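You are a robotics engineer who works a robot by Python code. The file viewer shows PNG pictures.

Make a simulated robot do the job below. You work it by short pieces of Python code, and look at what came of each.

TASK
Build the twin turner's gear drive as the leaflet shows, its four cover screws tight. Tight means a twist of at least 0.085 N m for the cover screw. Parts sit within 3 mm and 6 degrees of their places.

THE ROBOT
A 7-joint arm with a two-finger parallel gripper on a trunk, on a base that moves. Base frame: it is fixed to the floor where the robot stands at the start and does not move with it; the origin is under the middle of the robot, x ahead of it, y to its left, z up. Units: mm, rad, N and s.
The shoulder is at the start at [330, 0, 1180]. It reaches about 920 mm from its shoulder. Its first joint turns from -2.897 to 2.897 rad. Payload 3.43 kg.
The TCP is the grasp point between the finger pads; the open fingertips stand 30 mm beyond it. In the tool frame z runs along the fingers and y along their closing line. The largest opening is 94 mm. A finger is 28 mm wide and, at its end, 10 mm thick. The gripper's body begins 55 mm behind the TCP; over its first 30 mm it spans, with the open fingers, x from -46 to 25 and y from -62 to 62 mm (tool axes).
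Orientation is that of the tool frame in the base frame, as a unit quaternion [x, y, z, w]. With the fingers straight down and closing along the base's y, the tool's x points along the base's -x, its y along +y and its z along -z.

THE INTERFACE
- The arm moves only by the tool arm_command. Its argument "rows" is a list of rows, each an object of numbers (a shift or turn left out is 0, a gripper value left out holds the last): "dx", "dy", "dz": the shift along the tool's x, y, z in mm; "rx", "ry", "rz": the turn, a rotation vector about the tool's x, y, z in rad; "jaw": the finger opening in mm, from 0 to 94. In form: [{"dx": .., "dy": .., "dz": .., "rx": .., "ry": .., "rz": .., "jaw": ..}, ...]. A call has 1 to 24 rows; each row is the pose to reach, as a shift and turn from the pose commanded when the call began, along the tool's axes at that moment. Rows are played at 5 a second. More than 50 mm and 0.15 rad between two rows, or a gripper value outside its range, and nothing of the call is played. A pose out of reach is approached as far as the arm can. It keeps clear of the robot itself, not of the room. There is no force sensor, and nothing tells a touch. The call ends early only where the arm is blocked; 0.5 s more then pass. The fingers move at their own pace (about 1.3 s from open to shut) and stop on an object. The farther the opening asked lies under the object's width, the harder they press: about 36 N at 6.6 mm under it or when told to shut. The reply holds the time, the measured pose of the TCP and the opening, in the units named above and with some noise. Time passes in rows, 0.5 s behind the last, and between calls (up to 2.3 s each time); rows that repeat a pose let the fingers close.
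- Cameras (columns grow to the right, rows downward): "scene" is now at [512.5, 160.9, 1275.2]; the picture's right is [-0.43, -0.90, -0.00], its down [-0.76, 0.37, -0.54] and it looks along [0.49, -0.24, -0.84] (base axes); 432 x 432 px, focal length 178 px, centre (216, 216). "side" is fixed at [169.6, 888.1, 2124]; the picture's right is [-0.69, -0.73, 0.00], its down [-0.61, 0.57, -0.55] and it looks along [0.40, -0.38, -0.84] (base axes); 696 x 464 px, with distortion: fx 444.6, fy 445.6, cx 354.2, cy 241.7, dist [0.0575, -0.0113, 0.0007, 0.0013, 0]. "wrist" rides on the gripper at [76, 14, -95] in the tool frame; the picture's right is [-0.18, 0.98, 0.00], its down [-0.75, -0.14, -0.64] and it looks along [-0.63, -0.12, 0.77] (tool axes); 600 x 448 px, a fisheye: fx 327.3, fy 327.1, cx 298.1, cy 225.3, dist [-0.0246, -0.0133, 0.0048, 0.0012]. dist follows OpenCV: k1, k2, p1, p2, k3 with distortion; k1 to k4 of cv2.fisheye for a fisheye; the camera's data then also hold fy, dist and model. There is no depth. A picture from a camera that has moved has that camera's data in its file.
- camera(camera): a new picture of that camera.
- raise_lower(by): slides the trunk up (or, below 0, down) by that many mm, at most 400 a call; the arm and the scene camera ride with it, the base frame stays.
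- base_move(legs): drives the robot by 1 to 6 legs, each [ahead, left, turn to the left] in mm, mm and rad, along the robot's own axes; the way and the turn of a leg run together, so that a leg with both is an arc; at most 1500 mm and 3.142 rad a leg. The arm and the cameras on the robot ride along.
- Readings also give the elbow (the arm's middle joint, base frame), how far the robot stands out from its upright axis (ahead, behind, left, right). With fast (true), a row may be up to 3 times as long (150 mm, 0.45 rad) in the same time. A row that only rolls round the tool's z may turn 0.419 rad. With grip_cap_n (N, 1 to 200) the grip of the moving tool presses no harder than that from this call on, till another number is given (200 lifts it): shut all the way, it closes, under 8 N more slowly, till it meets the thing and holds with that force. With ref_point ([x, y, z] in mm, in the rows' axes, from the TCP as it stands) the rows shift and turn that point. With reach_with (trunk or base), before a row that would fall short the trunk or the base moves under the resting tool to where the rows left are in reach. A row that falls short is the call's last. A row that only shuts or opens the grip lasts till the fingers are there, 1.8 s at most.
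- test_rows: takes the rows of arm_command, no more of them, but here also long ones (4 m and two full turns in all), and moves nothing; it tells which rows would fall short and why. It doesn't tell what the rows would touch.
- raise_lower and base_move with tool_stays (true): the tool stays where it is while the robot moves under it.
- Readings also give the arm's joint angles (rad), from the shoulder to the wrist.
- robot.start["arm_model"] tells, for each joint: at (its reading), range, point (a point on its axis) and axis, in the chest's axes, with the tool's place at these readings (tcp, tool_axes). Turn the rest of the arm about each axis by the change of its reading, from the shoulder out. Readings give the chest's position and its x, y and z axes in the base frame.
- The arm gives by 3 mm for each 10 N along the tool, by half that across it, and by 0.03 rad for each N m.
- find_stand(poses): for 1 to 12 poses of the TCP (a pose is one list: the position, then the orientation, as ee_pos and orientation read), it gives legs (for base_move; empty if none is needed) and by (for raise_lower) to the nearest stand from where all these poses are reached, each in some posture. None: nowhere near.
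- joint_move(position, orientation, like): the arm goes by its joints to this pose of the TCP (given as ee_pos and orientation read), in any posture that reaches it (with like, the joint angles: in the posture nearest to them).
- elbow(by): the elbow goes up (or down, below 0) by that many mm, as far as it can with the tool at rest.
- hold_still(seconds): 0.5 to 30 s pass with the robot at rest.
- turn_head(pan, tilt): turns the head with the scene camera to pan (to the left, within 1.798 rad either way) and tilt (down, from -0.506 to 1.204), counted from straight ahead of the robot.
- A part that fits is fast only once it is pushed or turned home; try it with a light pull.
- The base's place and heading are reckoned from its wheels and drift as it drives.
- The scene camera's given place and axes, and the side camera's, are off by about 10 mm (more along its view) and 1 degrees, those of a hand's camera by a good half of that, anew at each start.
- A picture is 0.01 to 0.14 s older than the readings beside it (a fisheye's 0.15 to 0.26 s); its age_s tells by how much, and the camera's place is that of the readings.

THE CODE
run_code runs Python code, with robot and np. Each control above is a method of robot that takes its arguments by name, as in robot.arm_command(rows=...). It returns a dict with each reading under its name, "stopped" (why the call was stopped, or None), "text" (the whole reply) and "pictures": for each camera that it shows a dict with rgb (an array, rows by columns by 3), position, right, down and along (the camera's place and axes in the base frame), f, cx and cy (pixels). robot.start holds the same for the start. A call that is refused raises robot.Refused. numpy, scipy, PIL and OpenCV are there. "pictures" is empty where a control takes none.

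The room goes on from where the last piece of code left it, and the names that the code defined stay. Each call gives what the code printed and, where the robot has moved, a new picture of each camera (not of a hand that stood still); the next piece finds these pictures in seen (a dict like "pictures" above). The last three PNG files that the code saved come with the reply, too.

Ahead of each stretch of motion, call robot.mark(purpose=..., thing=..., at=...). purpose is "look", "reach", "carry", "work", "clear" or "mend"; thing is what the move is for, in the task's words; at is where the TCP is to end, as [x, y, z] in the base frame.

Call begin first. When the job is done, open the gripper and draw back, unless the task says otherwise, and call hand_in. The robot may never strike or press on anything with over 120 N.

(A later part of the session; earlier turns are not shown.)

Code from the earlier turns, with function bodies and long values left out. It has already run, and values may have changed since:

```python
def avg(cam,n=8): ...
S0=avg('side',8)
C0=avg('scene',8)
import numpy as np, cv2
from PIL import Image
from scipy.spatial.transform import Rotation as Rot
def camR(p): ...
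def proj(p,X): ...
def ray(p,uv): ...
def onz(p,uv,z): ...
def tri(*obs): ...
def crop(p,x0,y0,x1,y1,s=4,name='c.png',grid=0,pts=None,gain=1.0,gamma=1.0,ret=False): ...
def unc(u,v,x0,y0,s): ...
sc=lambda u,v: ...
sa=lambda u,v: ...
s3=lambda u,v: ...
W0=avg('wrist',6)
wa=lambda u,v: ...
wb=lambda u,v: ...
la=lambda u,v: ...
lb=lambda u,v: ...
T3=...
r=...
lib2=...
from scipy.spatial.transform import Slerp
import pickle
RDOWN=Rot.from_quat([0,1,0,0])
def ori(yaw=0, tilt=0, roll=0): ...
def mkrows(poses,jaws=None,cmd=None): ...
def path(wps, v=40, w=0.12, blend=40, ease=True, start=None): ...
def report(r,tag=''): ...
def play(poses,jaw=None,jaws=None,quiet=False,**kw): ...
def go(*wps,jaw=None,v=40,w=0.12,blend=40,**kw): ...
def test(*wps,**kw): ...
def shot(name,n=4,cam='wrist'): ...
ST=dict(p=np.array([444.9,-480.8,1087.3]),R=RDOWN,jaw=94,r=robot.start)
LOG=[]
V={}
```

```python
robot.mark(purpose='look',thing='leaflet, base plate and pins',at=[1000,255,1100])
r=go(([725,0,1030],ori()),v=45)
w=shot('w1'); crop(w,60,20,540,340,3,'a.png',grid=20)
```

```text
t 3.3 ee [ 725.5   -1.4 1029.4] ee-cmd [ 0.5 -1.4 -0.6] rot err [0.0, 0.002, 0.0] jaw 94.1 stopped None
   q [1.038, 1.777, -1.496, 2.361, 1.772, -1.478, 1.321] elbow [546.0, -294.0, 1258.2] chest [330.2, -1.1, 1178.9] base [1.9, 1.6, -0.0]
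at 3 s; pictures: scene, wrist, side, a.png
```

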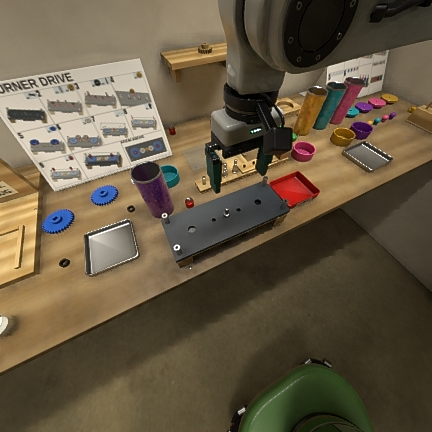

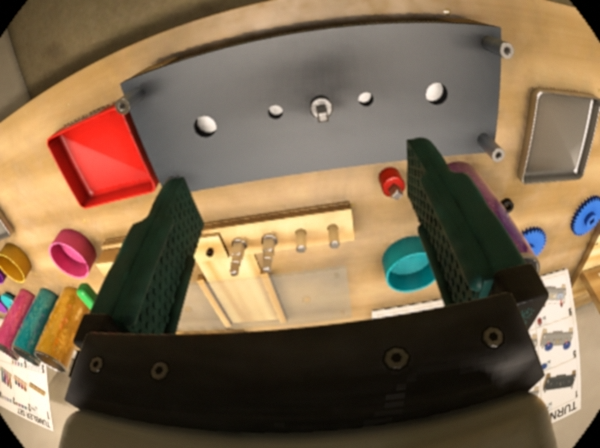

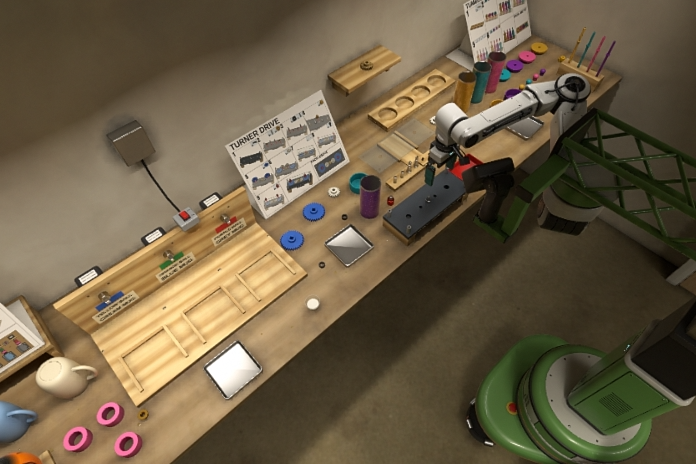

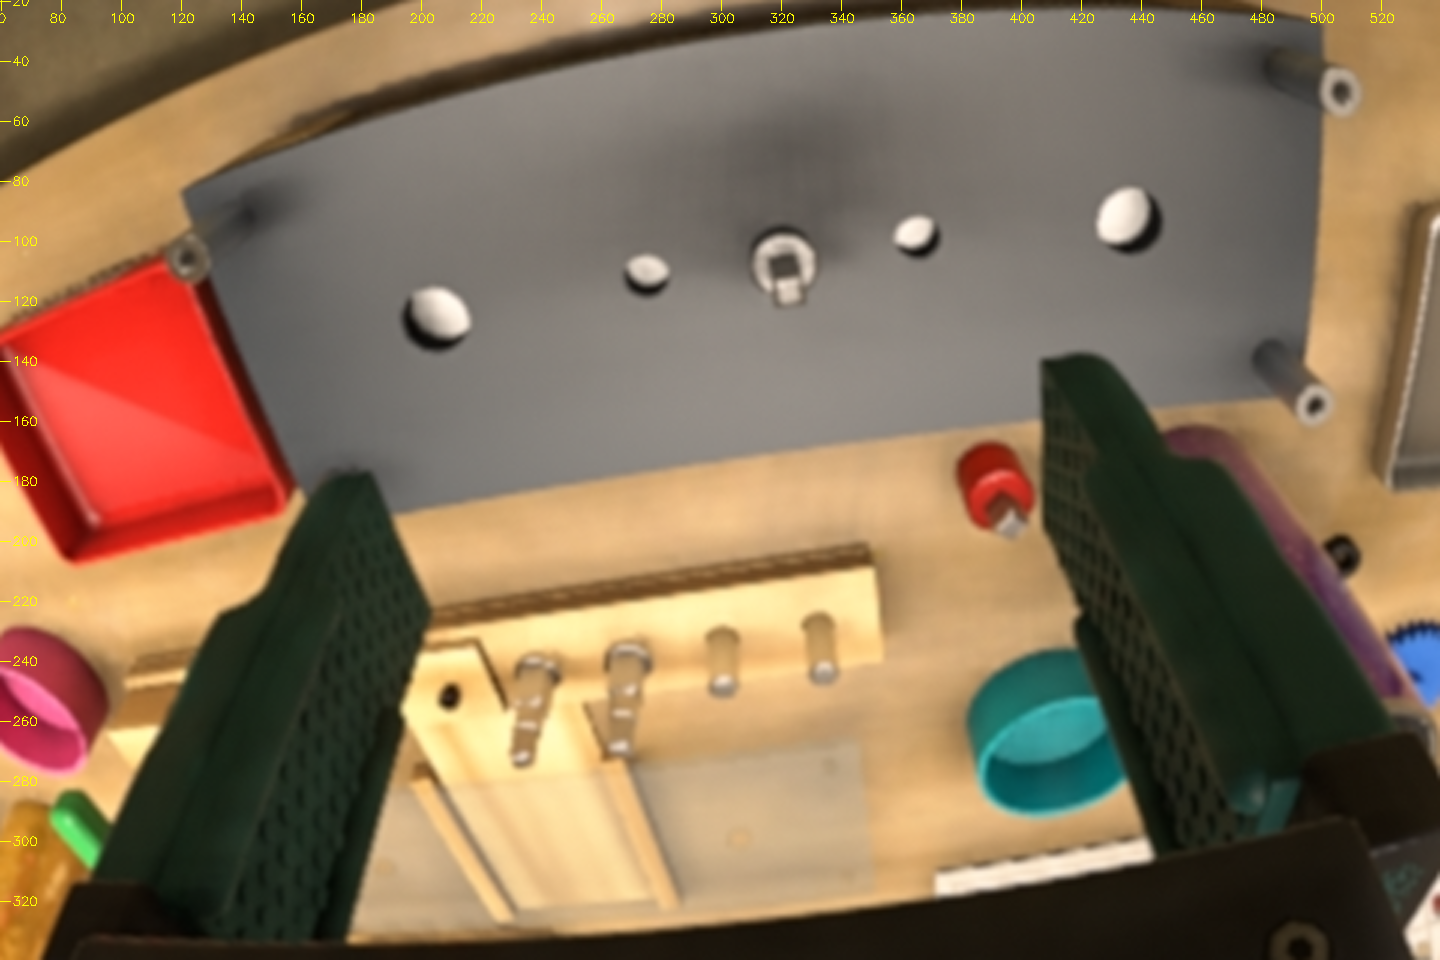

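```python
r=go(([850,120,1085],ori(0,14)),([1000,262,1105],ori(0,30)),v=45)
w=shot('w2',8); crop(w,0,0,600,448,2.5,'a.png')
```

```text
t 5.8 ee [ 998.3  264.3 1105.7] ee-cmd [-1.7  2.3  0.7] rot err [-0.0019, 0.0036, -0.0005] jaw 94.1 stopped None
   q [0.14, 1.794, -1.67, 1.375, 1.311, -1.356, 1.288] elbow [695.6, -13.2, 1261.4] chest [330.3, -0.4, 1181.7] base [1.9, 1.6, -0.0]
at 6 s; pictures: scene, wrist, side, a.png
```

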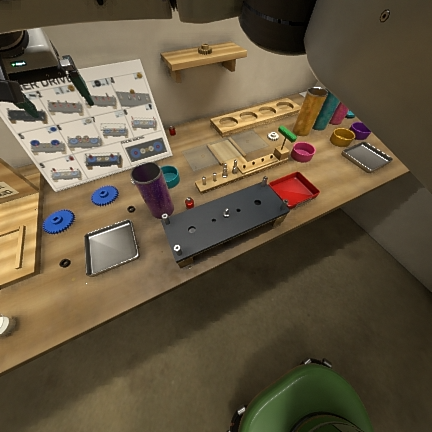

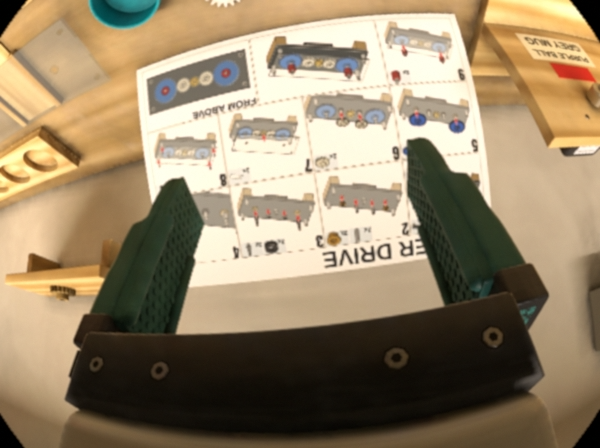

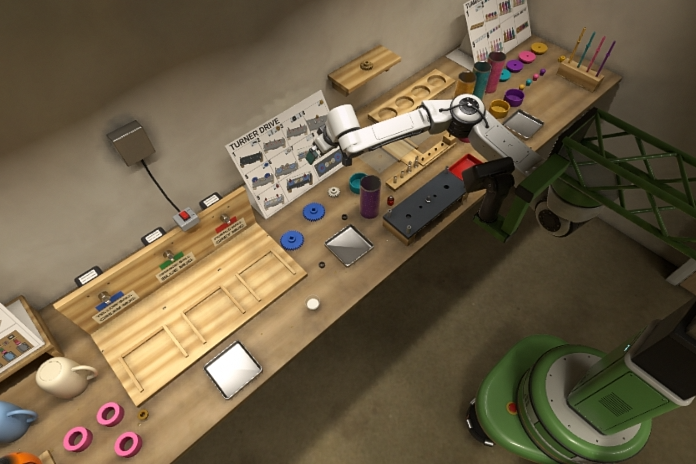

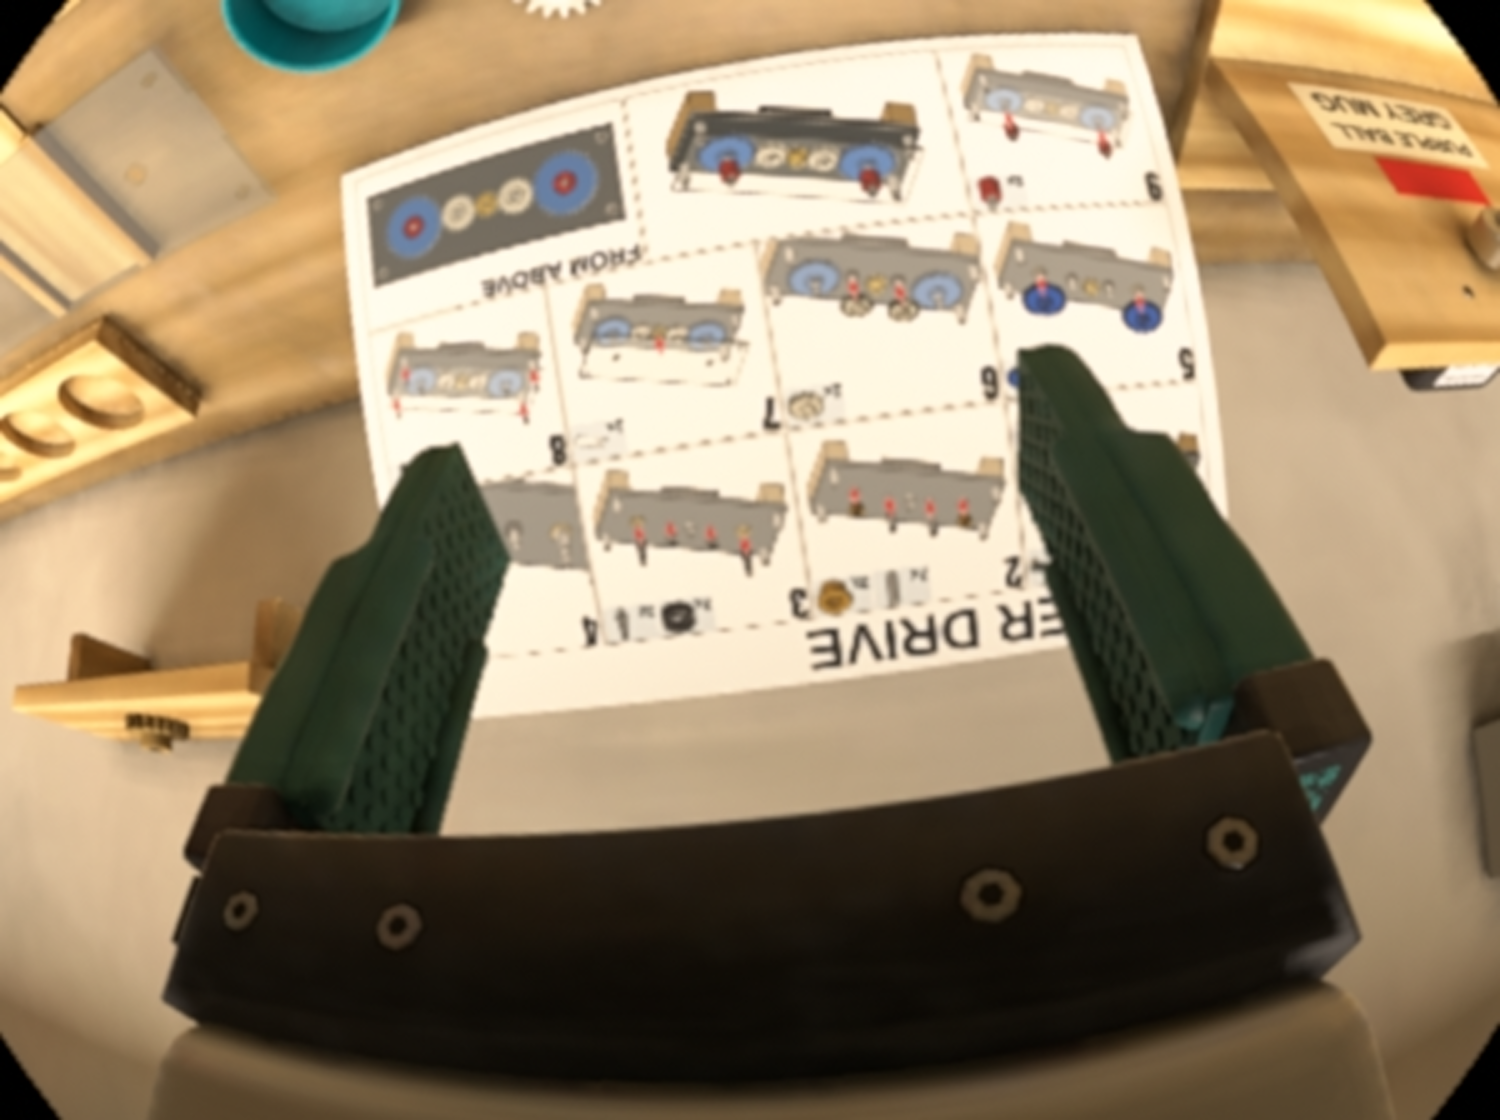

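```python
def rectify(p,O,ex,ey,W,H,s,img=None):
    xs=(np.arange(int(W*s))+.5)/s; ys=(np.arange(int(H*s))+.5)/s
    X,Y=np.meshgrid(xs,ys); P=np.array(O)+X.reshape(-1,1)*np.array(ex)+Y.reshape(-1,1)*np.array(ey)
    uv=proj(p,P).reshape(X.shape+(2,)).astype(np.float32)
    return cv2.remap(p['rgb'] if img is None else img,uv[...,0],uv[...,1],cv2.INTER_CUBIC)
def sharp(p,sig=1.1,it=12):
    im=p['f32'].astype(np.float32)+1; est=im.copy(); g=lambda a: cv2.GaussianBlur(a,(0,0),sig)
    for i in range(it): est=est*g(im/np.maximum(g(est),1e-3))
    return np.clip(est-1,0,255).astype(np.uint8)
sh=sharp(w)
ey=-np.array([.47,0,.883]); O=np.array([1228,480,1085.])+ey*20
im=rectify(w,O,[0,-1,0],ey,430,290,3.6,sh); Image.fromarray(im).save('a.png')
im=rectify(w,O+np.array([0,-100,0]),[0,-1,0],ey,240,110,6.5,sh); Image.fromarray(im).save('b.png')
im=rectify(w,O+np.array([0,-100,0])+ey*180,[0,-1,0],ey,320,105,5,sh); Image.fromarray(im).save('c.png')
```

```text
at 6 s; pictures: a.png, b.png, c.png
```

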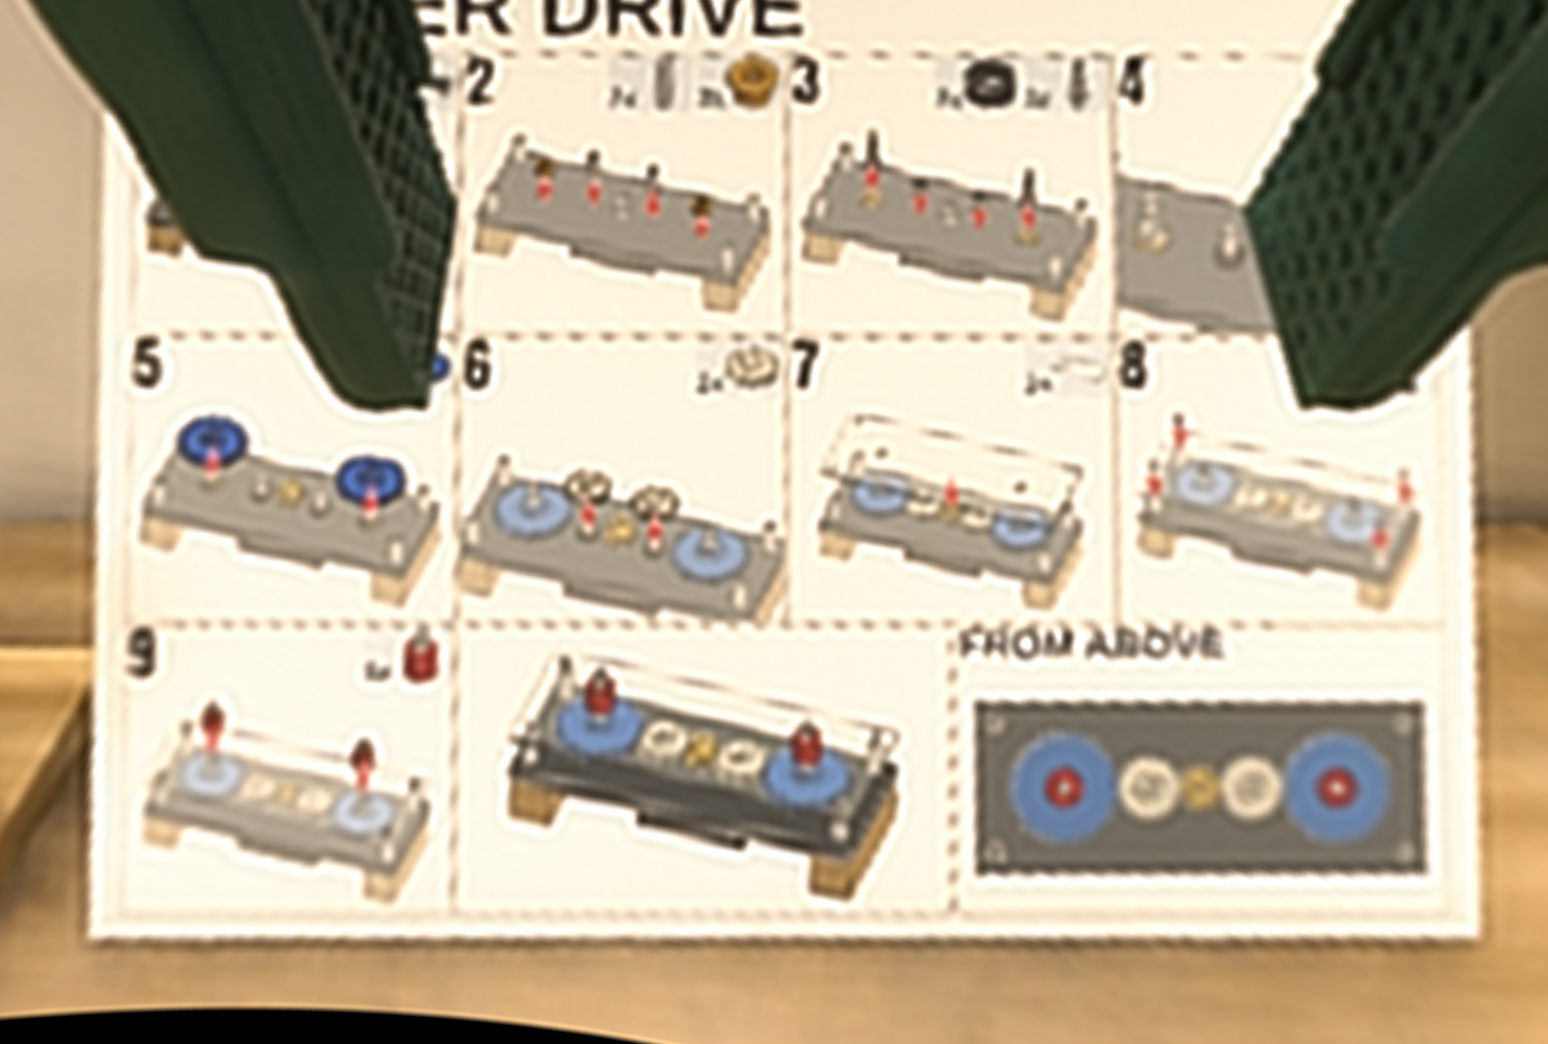

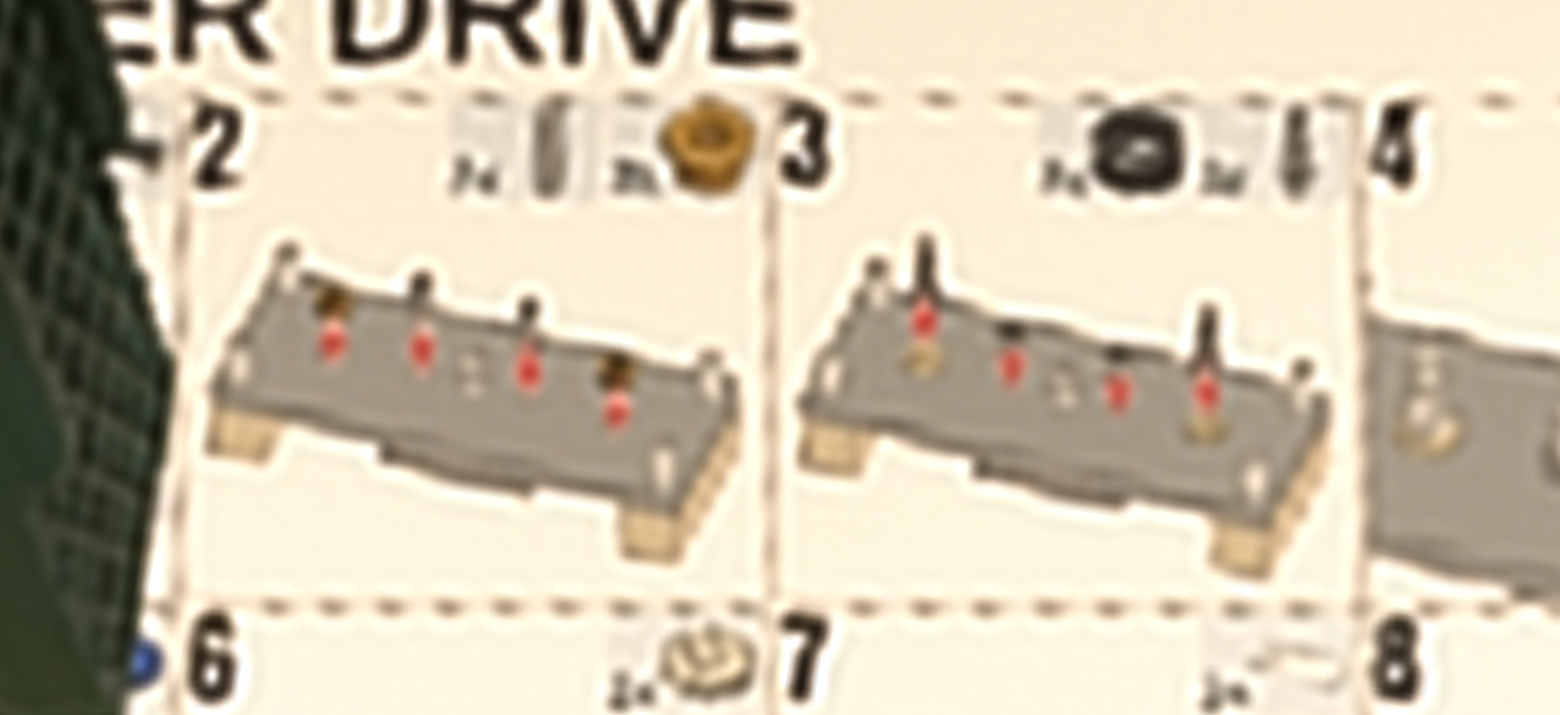

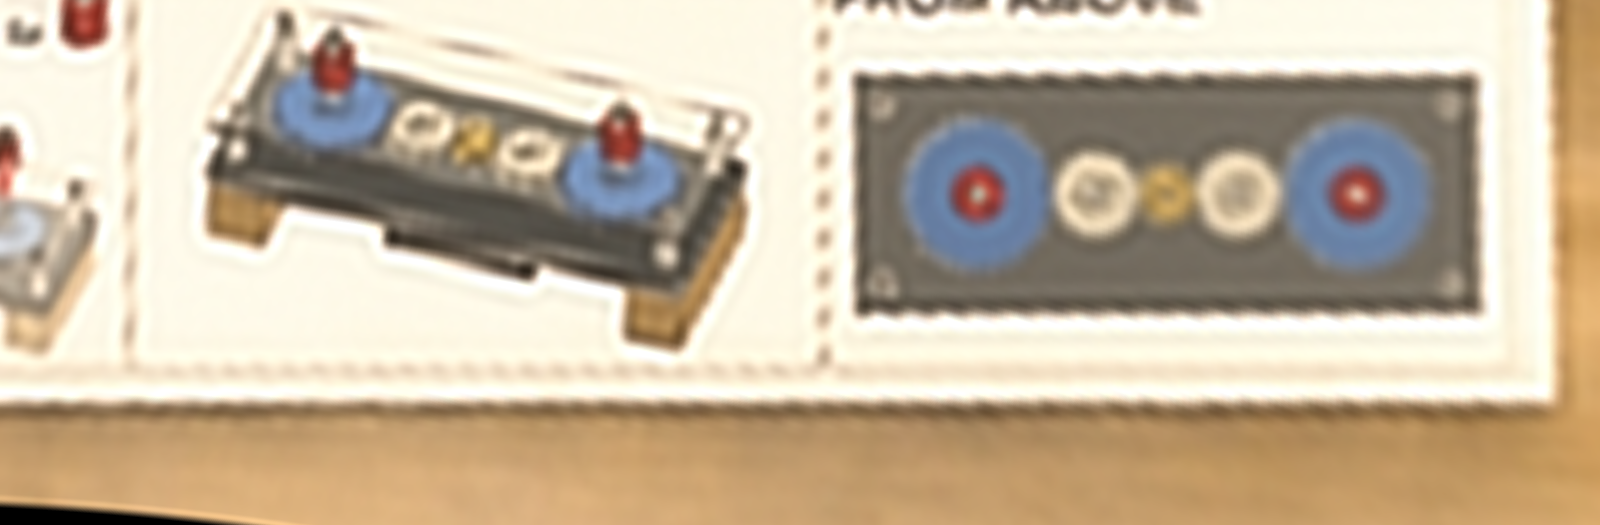

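```python
for k in ('w0','w1','w2'):
    p=V[k]; Rm=Rot.from_quat(p['r']['orientation']); e=np.array(p['r']['ee_pos'])
    print(k,np.round(Rm.inv().apply(p['position']-e),2), np.round(camR(p)@Rm.as_matrix(),4).tolist())
c0=np.array([76,14,-95.]); a=-c0/np.linalg.norm(c0); rt=np.cross(a,[0,0,1.]); rt/=np.linalg.norm(rt); dn=np.cross(a,rt); print(np.round([rt,dn,a],4).tolist())
def toolcam(p,pos=None,R=None):
    q=dict(p); q['position']=c0 if pos is None else pos; R=np.array([rt,dn,a]) if R is None else R
    q['right'],q['down'],q['along']=R; return q
tc=toolcam(V['w1'])
pts=proj(tc,[(x,y,30) for y in(-47,47) for x in (14,-14)]); print(pts)
A=crop(V['w1'],120,160,230,280,8,grid=10,pts=pts,gamma=.6,ret=True); B=crop(V['w0'],390,125,480,245,8,grid=10,pts=pts,gamma=.6,ret=True)
Image.fromarray(np.hstack([A,B])).save('a.png')
A=crop(V['w2'],120,160,230,280,8,grid=10,pts=pts,gamma=.6,ret=True); B=crop(V['w2'],390,125,480,245,8,grid=10,pts=pts,gamma=.6,ret=True)
Image.fromarray(np.hstack([A,B])).save('b.png')
```

```text
w0 [ 75.68  12.24 -94.78] [[-0.1859, 0.9826, 0.0004], [-0.7534, -0.1423, -0.642], [-0.6307, -0.1196, 0.7667]]
w1 [ 75.39  12.1  -96.45] [[-0.1865, 0.9825, 0.0015], [-0.7529, -0.1419, -0.6426], [-0.6311, -0.121, 0.7662]]
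w2 [ 75.68  12.96 -93.84] [[-0.1849, 0.9828, 0.0], [-0.7539, -0.1419, -0.6415], [-0.6305, -0.1187, 0.7671]]
[[-0.1812, 0.9835, 0.0], [-0.7629, -0.1405, -0.631], [-0.6206, -0.1143, 0.7757]]
[[191.35 174.96]
 [210.92 222.02]
 [400.18 140.73]
 [400.97 193.98]]
at 6 s; pictures: a.png, b.png
```

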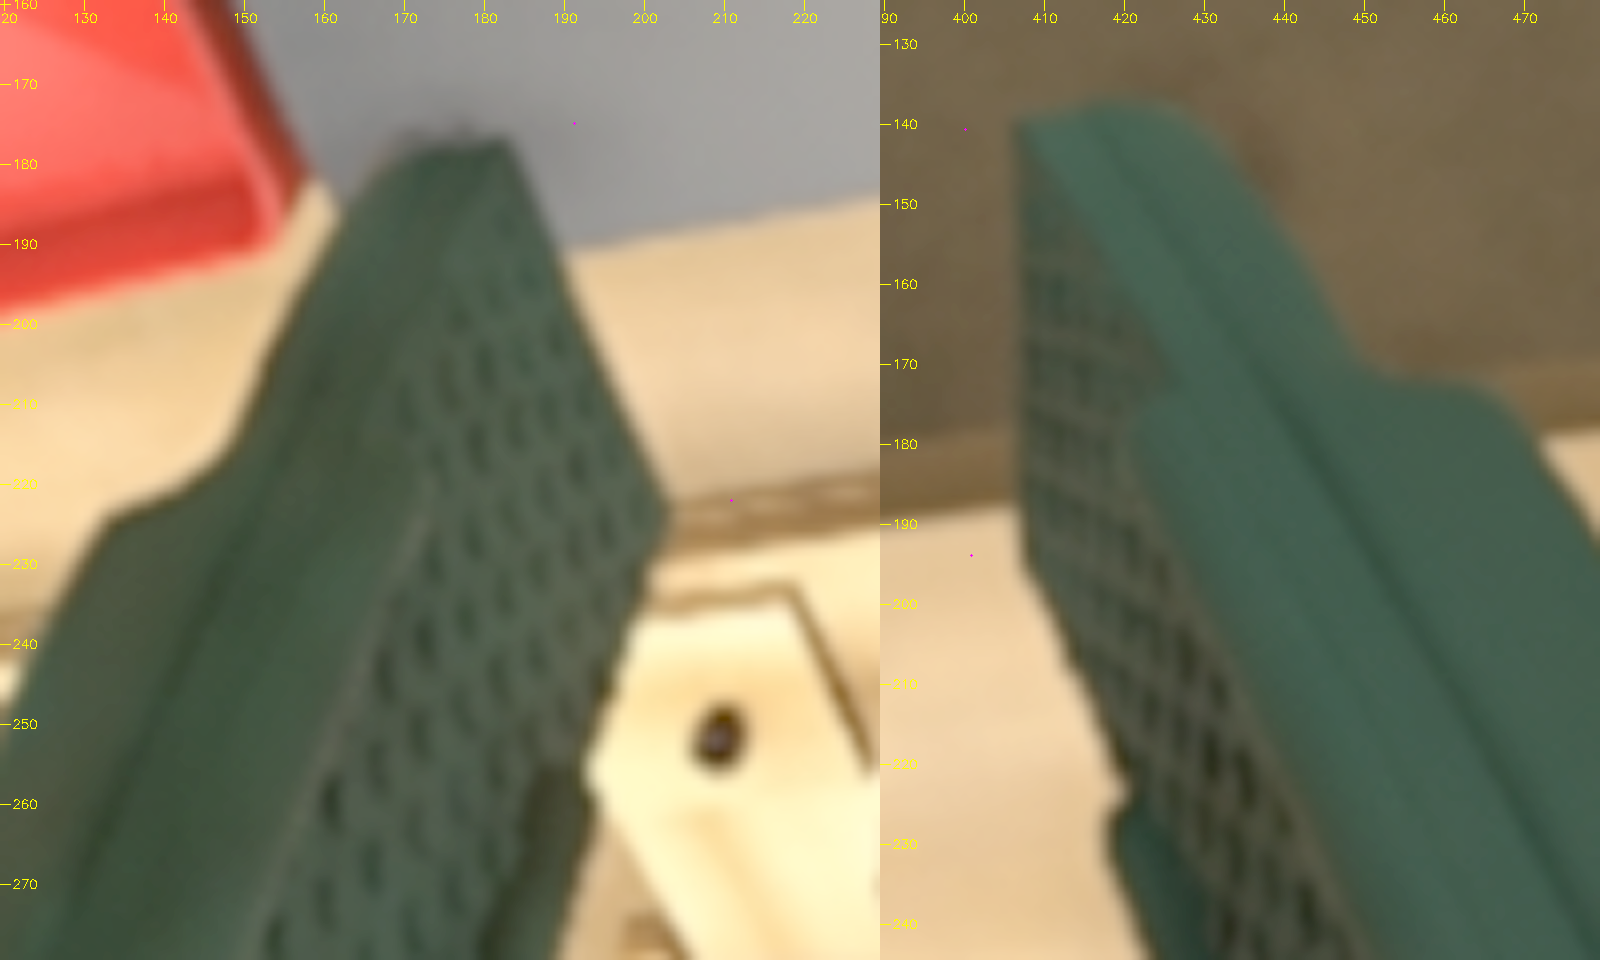

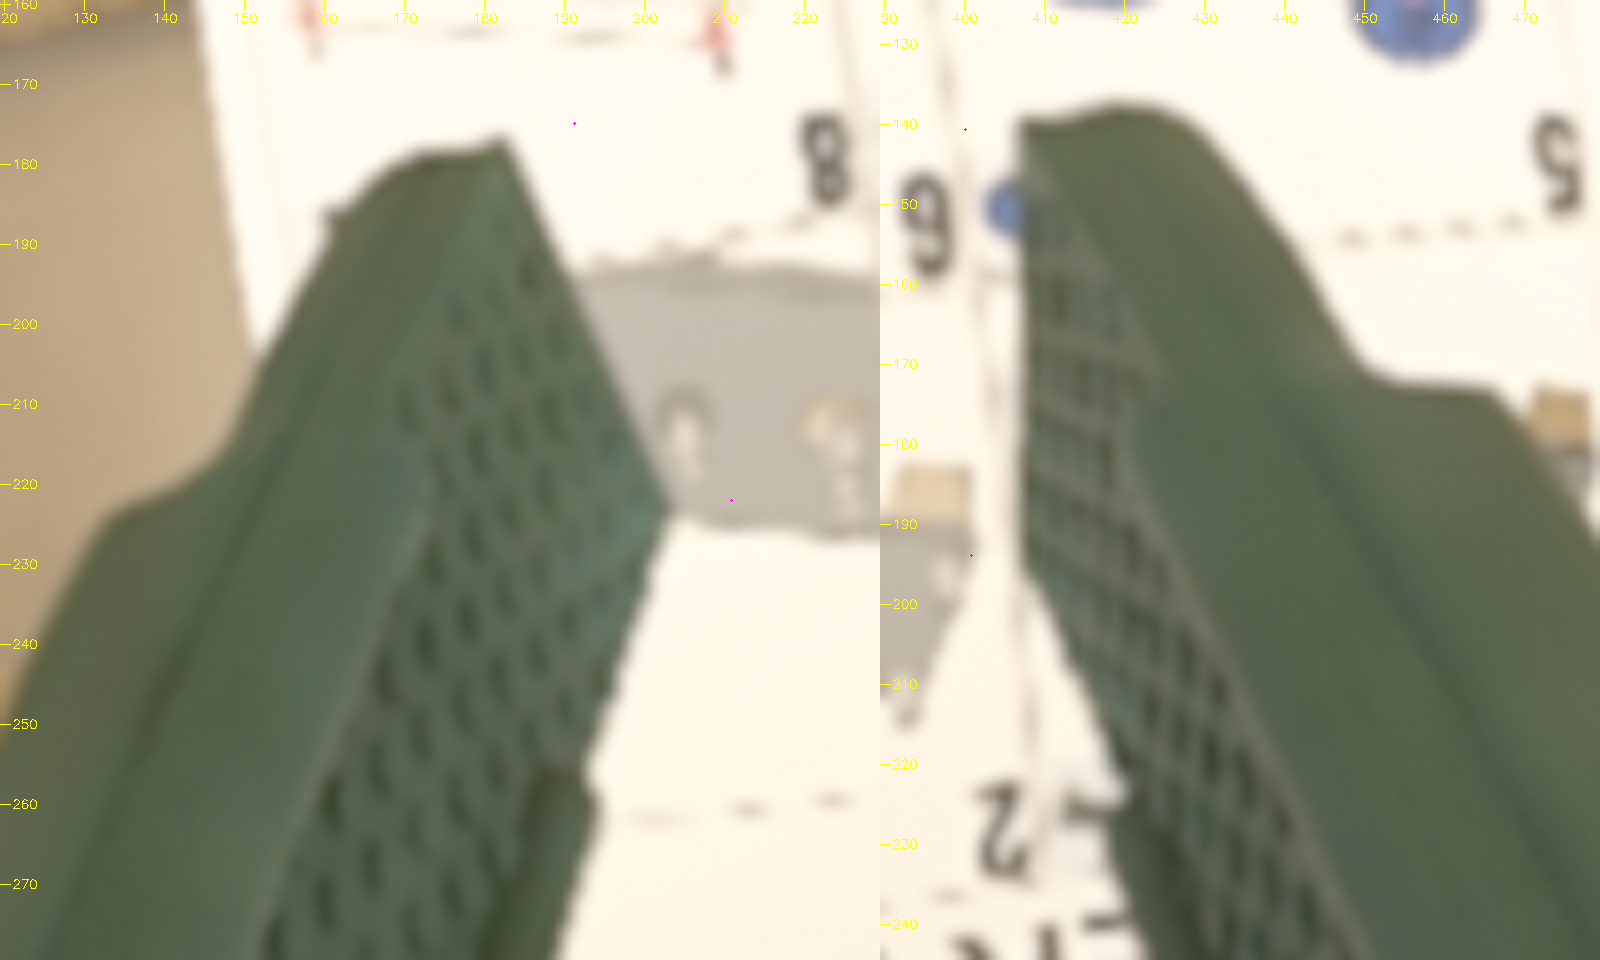

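```python
for k in ('w0','w1','w2'):
    p=V[k]; print(k,np.round(p['cR'].inv().apply(p['position']-p['cp']),2), np.round(camR(p)@p['cR'].as_matrix(),4).tolist())
u1=lambda u,v: unc(u,v,60,20,3); u2=lambda u,v: unc(u,v,0,0,2.5)
W0,W1,W2=V['w0'],V['w1'],V['w2']
for k,obs in {'postNR':[(W0,wa(417,365)),(W1,u1(187,257))],'pinR':[(W0,wa(542,359)),(W1,u1(647,274))],'holeR':[(W0,wa(430,385)),(W1,u1(437,319))],
 'motor':[(W0,wa(637,392)),(W1,u1(790,294))],'pin1':[(W0,wa(428,611)),(W1,u1(824,673))],'plateNR':[(W0,wa(338,258)),(W1,u1(182,192))],
 'covL':[(W1,u1(740,838)),(W2,u2(136,175))],'covc1':[(W1,u1(829,766)),(W2,u2(151,78))],'covc2':[(W1,u1(858,741)),(W2,u2(150,48))],'covc3':[(W1,u1(875,893)),(W2,u2(274,198))],
 'leafBR':[(W0,wa(338,768)),(W1,u1(936,876)),(W2,u2(341,176))]}.items():
    print(k,*tri(*obs))
z=868
print('plate',onz(W1,[u1(182,192),u1(1322,22),u1(1305,398)],z)); print('holes',onz(W1,[u1(437,319),u1(647,274),u1(784,261),u1(917,235),u1(1129,219)],z))
print('posts',onz(W1,[u1(187,257),u1(1340,91),u1(1314,404)],z+30))
print('pins',onz(W1,[u1(824,673),u1(723,685)],855), onz(W1,[u1(818,624),u1(722,637)],832))
```

```text
w0 [ 75.7  11.7 -94.1] [[-0.184, 0.9829, -0.0016], [-0.7537, -0.1421, -0.6417], [-0.631, -0.1168, 0.767]]
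w1 [ 74.7  10.7 -96. ] [[-0.1865, 0.9825, 0.0019], [-0.7542, -0.1419, -0.6411], [-0.6296, -0.121, 0.7675]]
w2 [ 76.48  15.4  -95.54] [[-0.1844, 0.9828, 0.0026], [-0.7562, -0.1402, -0.6391], [-0.6278, -0.1198, 0.7691]]
postNR [ 688.06 -137.15  899.76] [1.49 1.49]
pinR [736.39 -24.8  867.79] [1.51 1.51]
holeR [736.15 -87.22 867.41] [1.46 1.46]
motor [738.29  13.16 894.23] [2.56 2.56]
pin1 [907.35   4.15 851.52] [2.66 2.66]
plateNR [ 673.35 -153.74  863.57] [2.26 2.26]
covL [1045.    -51.32  820.88] [1.75 1.75]
covc1 [997.94  -0.56 820.45] [2.32 2.32]
covc2 [980.93  13.93 823.66] [1.44 1.44]
covc3 [1103.83   14.08  824.51] [2.97 2.97]
leafBR [1107.32   53.75  815.65] [8.14 7.07 3.65]
plate [[ 674.87 -152.42  868.  ]
 [ 678.45  179.23  868.  ]
 [ 805.16  179.75  868.  ]]
holes [[737.33 -87.84 868.  ]
 [737.74 -25.51 868.  ]
 [740.9   12.1  868.  ]
 [738.63  49.46 868.  ]
 [739.57 112.21 868.  ]]
posts [[ 689.67 -139.34  898.  ]
 [ 694.04  165.22  898.  ]
 [ 789.5   163.8   898.  ]]
pins [[907.54   3.36 855.  ]
 [906.52 -35.47 855.  ]] [[902.55   3.43 832.  ]
 [902.2  -34.98 832.  ]]
at 6 s; pictures: none, as the robot has not moved
```

```python
robot.mark(purpose='reach',thing='idler pin',at=[900,3,866])
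r=go(([925,60,1030],ori(0,6)),([900,3,925],ori()),v=42,jaw=28,blend=60)
w=shot('w3'); crop(w,60,0,540,340,3,'a.png',grid=20)
print(np.round(w['cR'].inv().apply(w['position']-w['cp']),2), np.round(camR(w)@w['cR'].as_matrix(),4).tolist())
```

```text
t 8.3 ee [902.2   2.2 924.9] ee-cmd [ 2.2 -0.8 -0.1] rot err [0.002, -0.004, 0.004] jaw 28.0 stopped None
   q [0.705, 1.609, -1.735, 1.698, 1.583, -1.401, 0.988] elbow [636.2, -215.0, 1184.4] chest [329.3, -0.1, 1176.8] base [1.9, 1.6, -0.0]
[ 73.9  12.7 -94.1] [[-0.1836, 0.983, -0.0019], [-0.7486, -0.141, -0.6479], [-0.6371, -0.1175, 0.7618]]
at 8 s; pictures: scene, wrist, side, a.png
```

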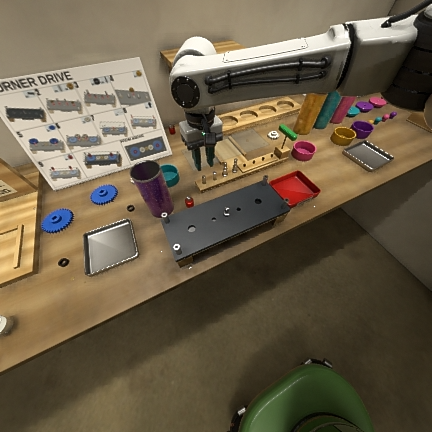

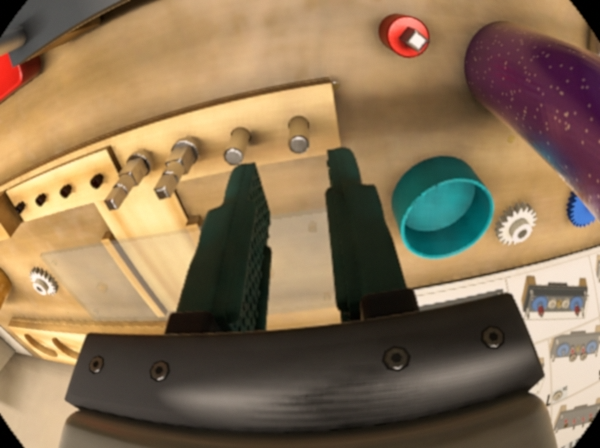

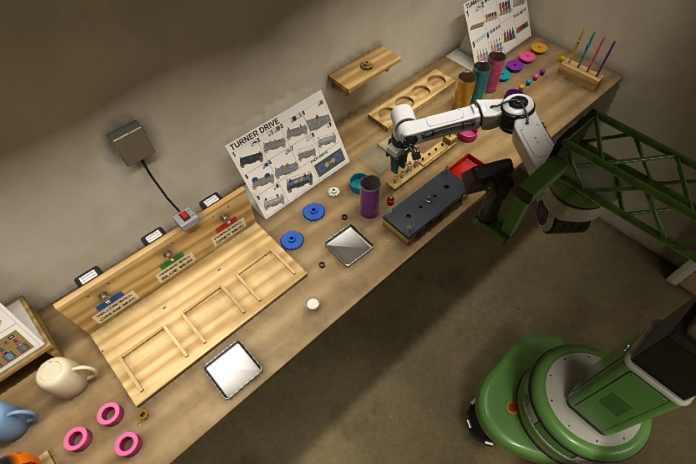

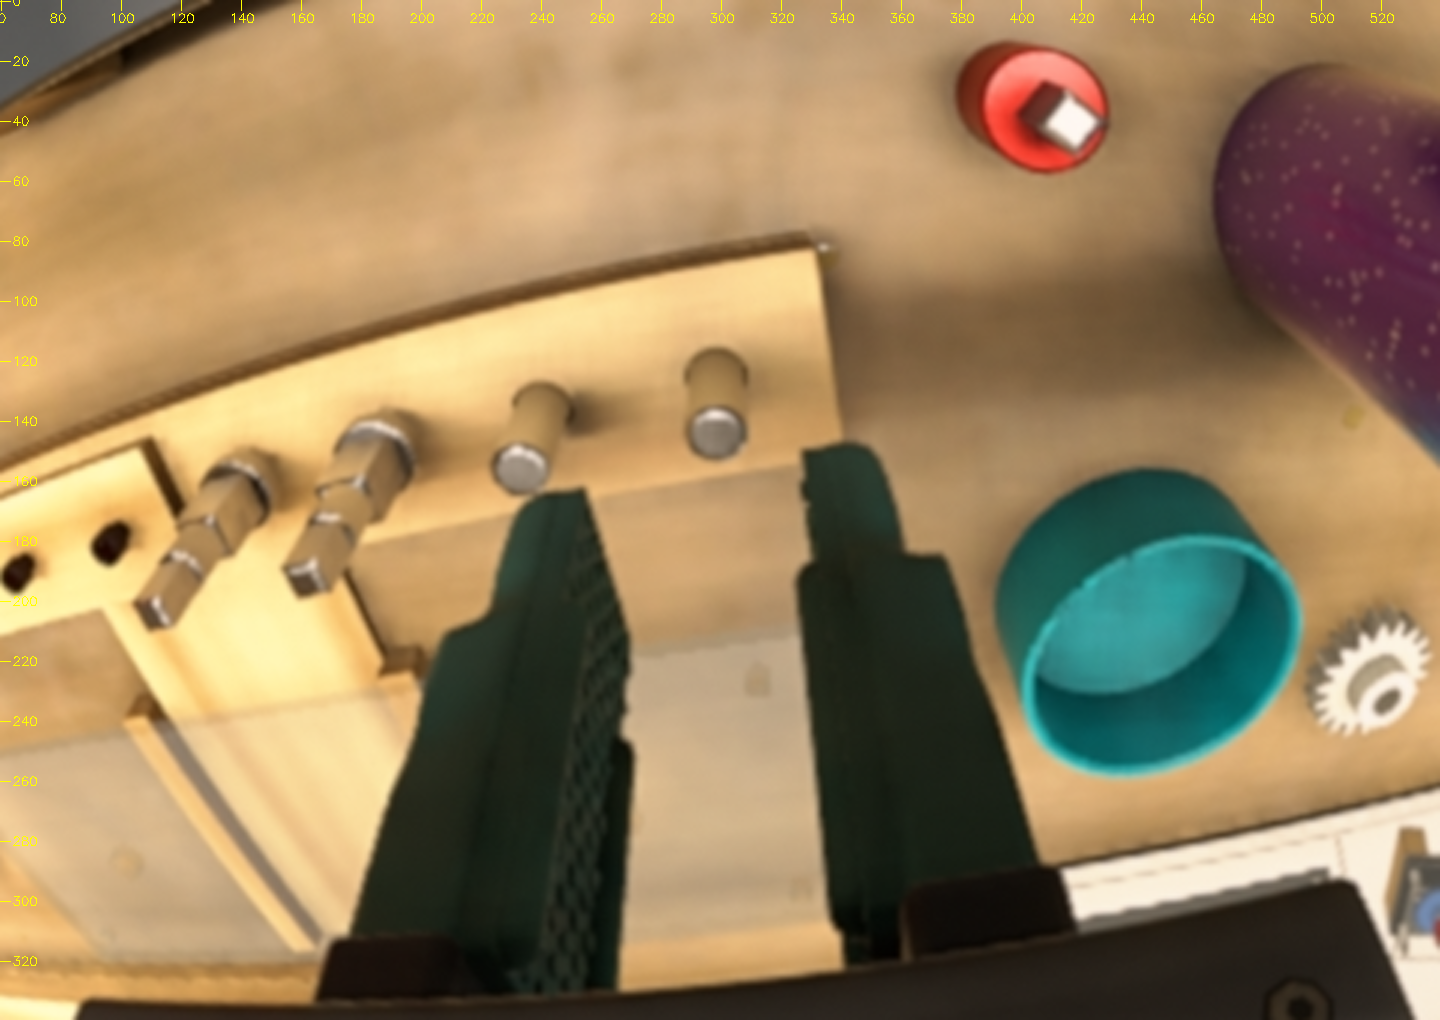

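```python
W3=V['w3']
crop(W3,215,70,365,215,10,'a.png',grid=10)
crop(W3,10,130,210,220,8,'b.png',grid=10)
crop(W1,195,160,415,285,7,'c.png',grid=10)
```

```text
at 8 s; pictures: a.png, b.png, c.png
```

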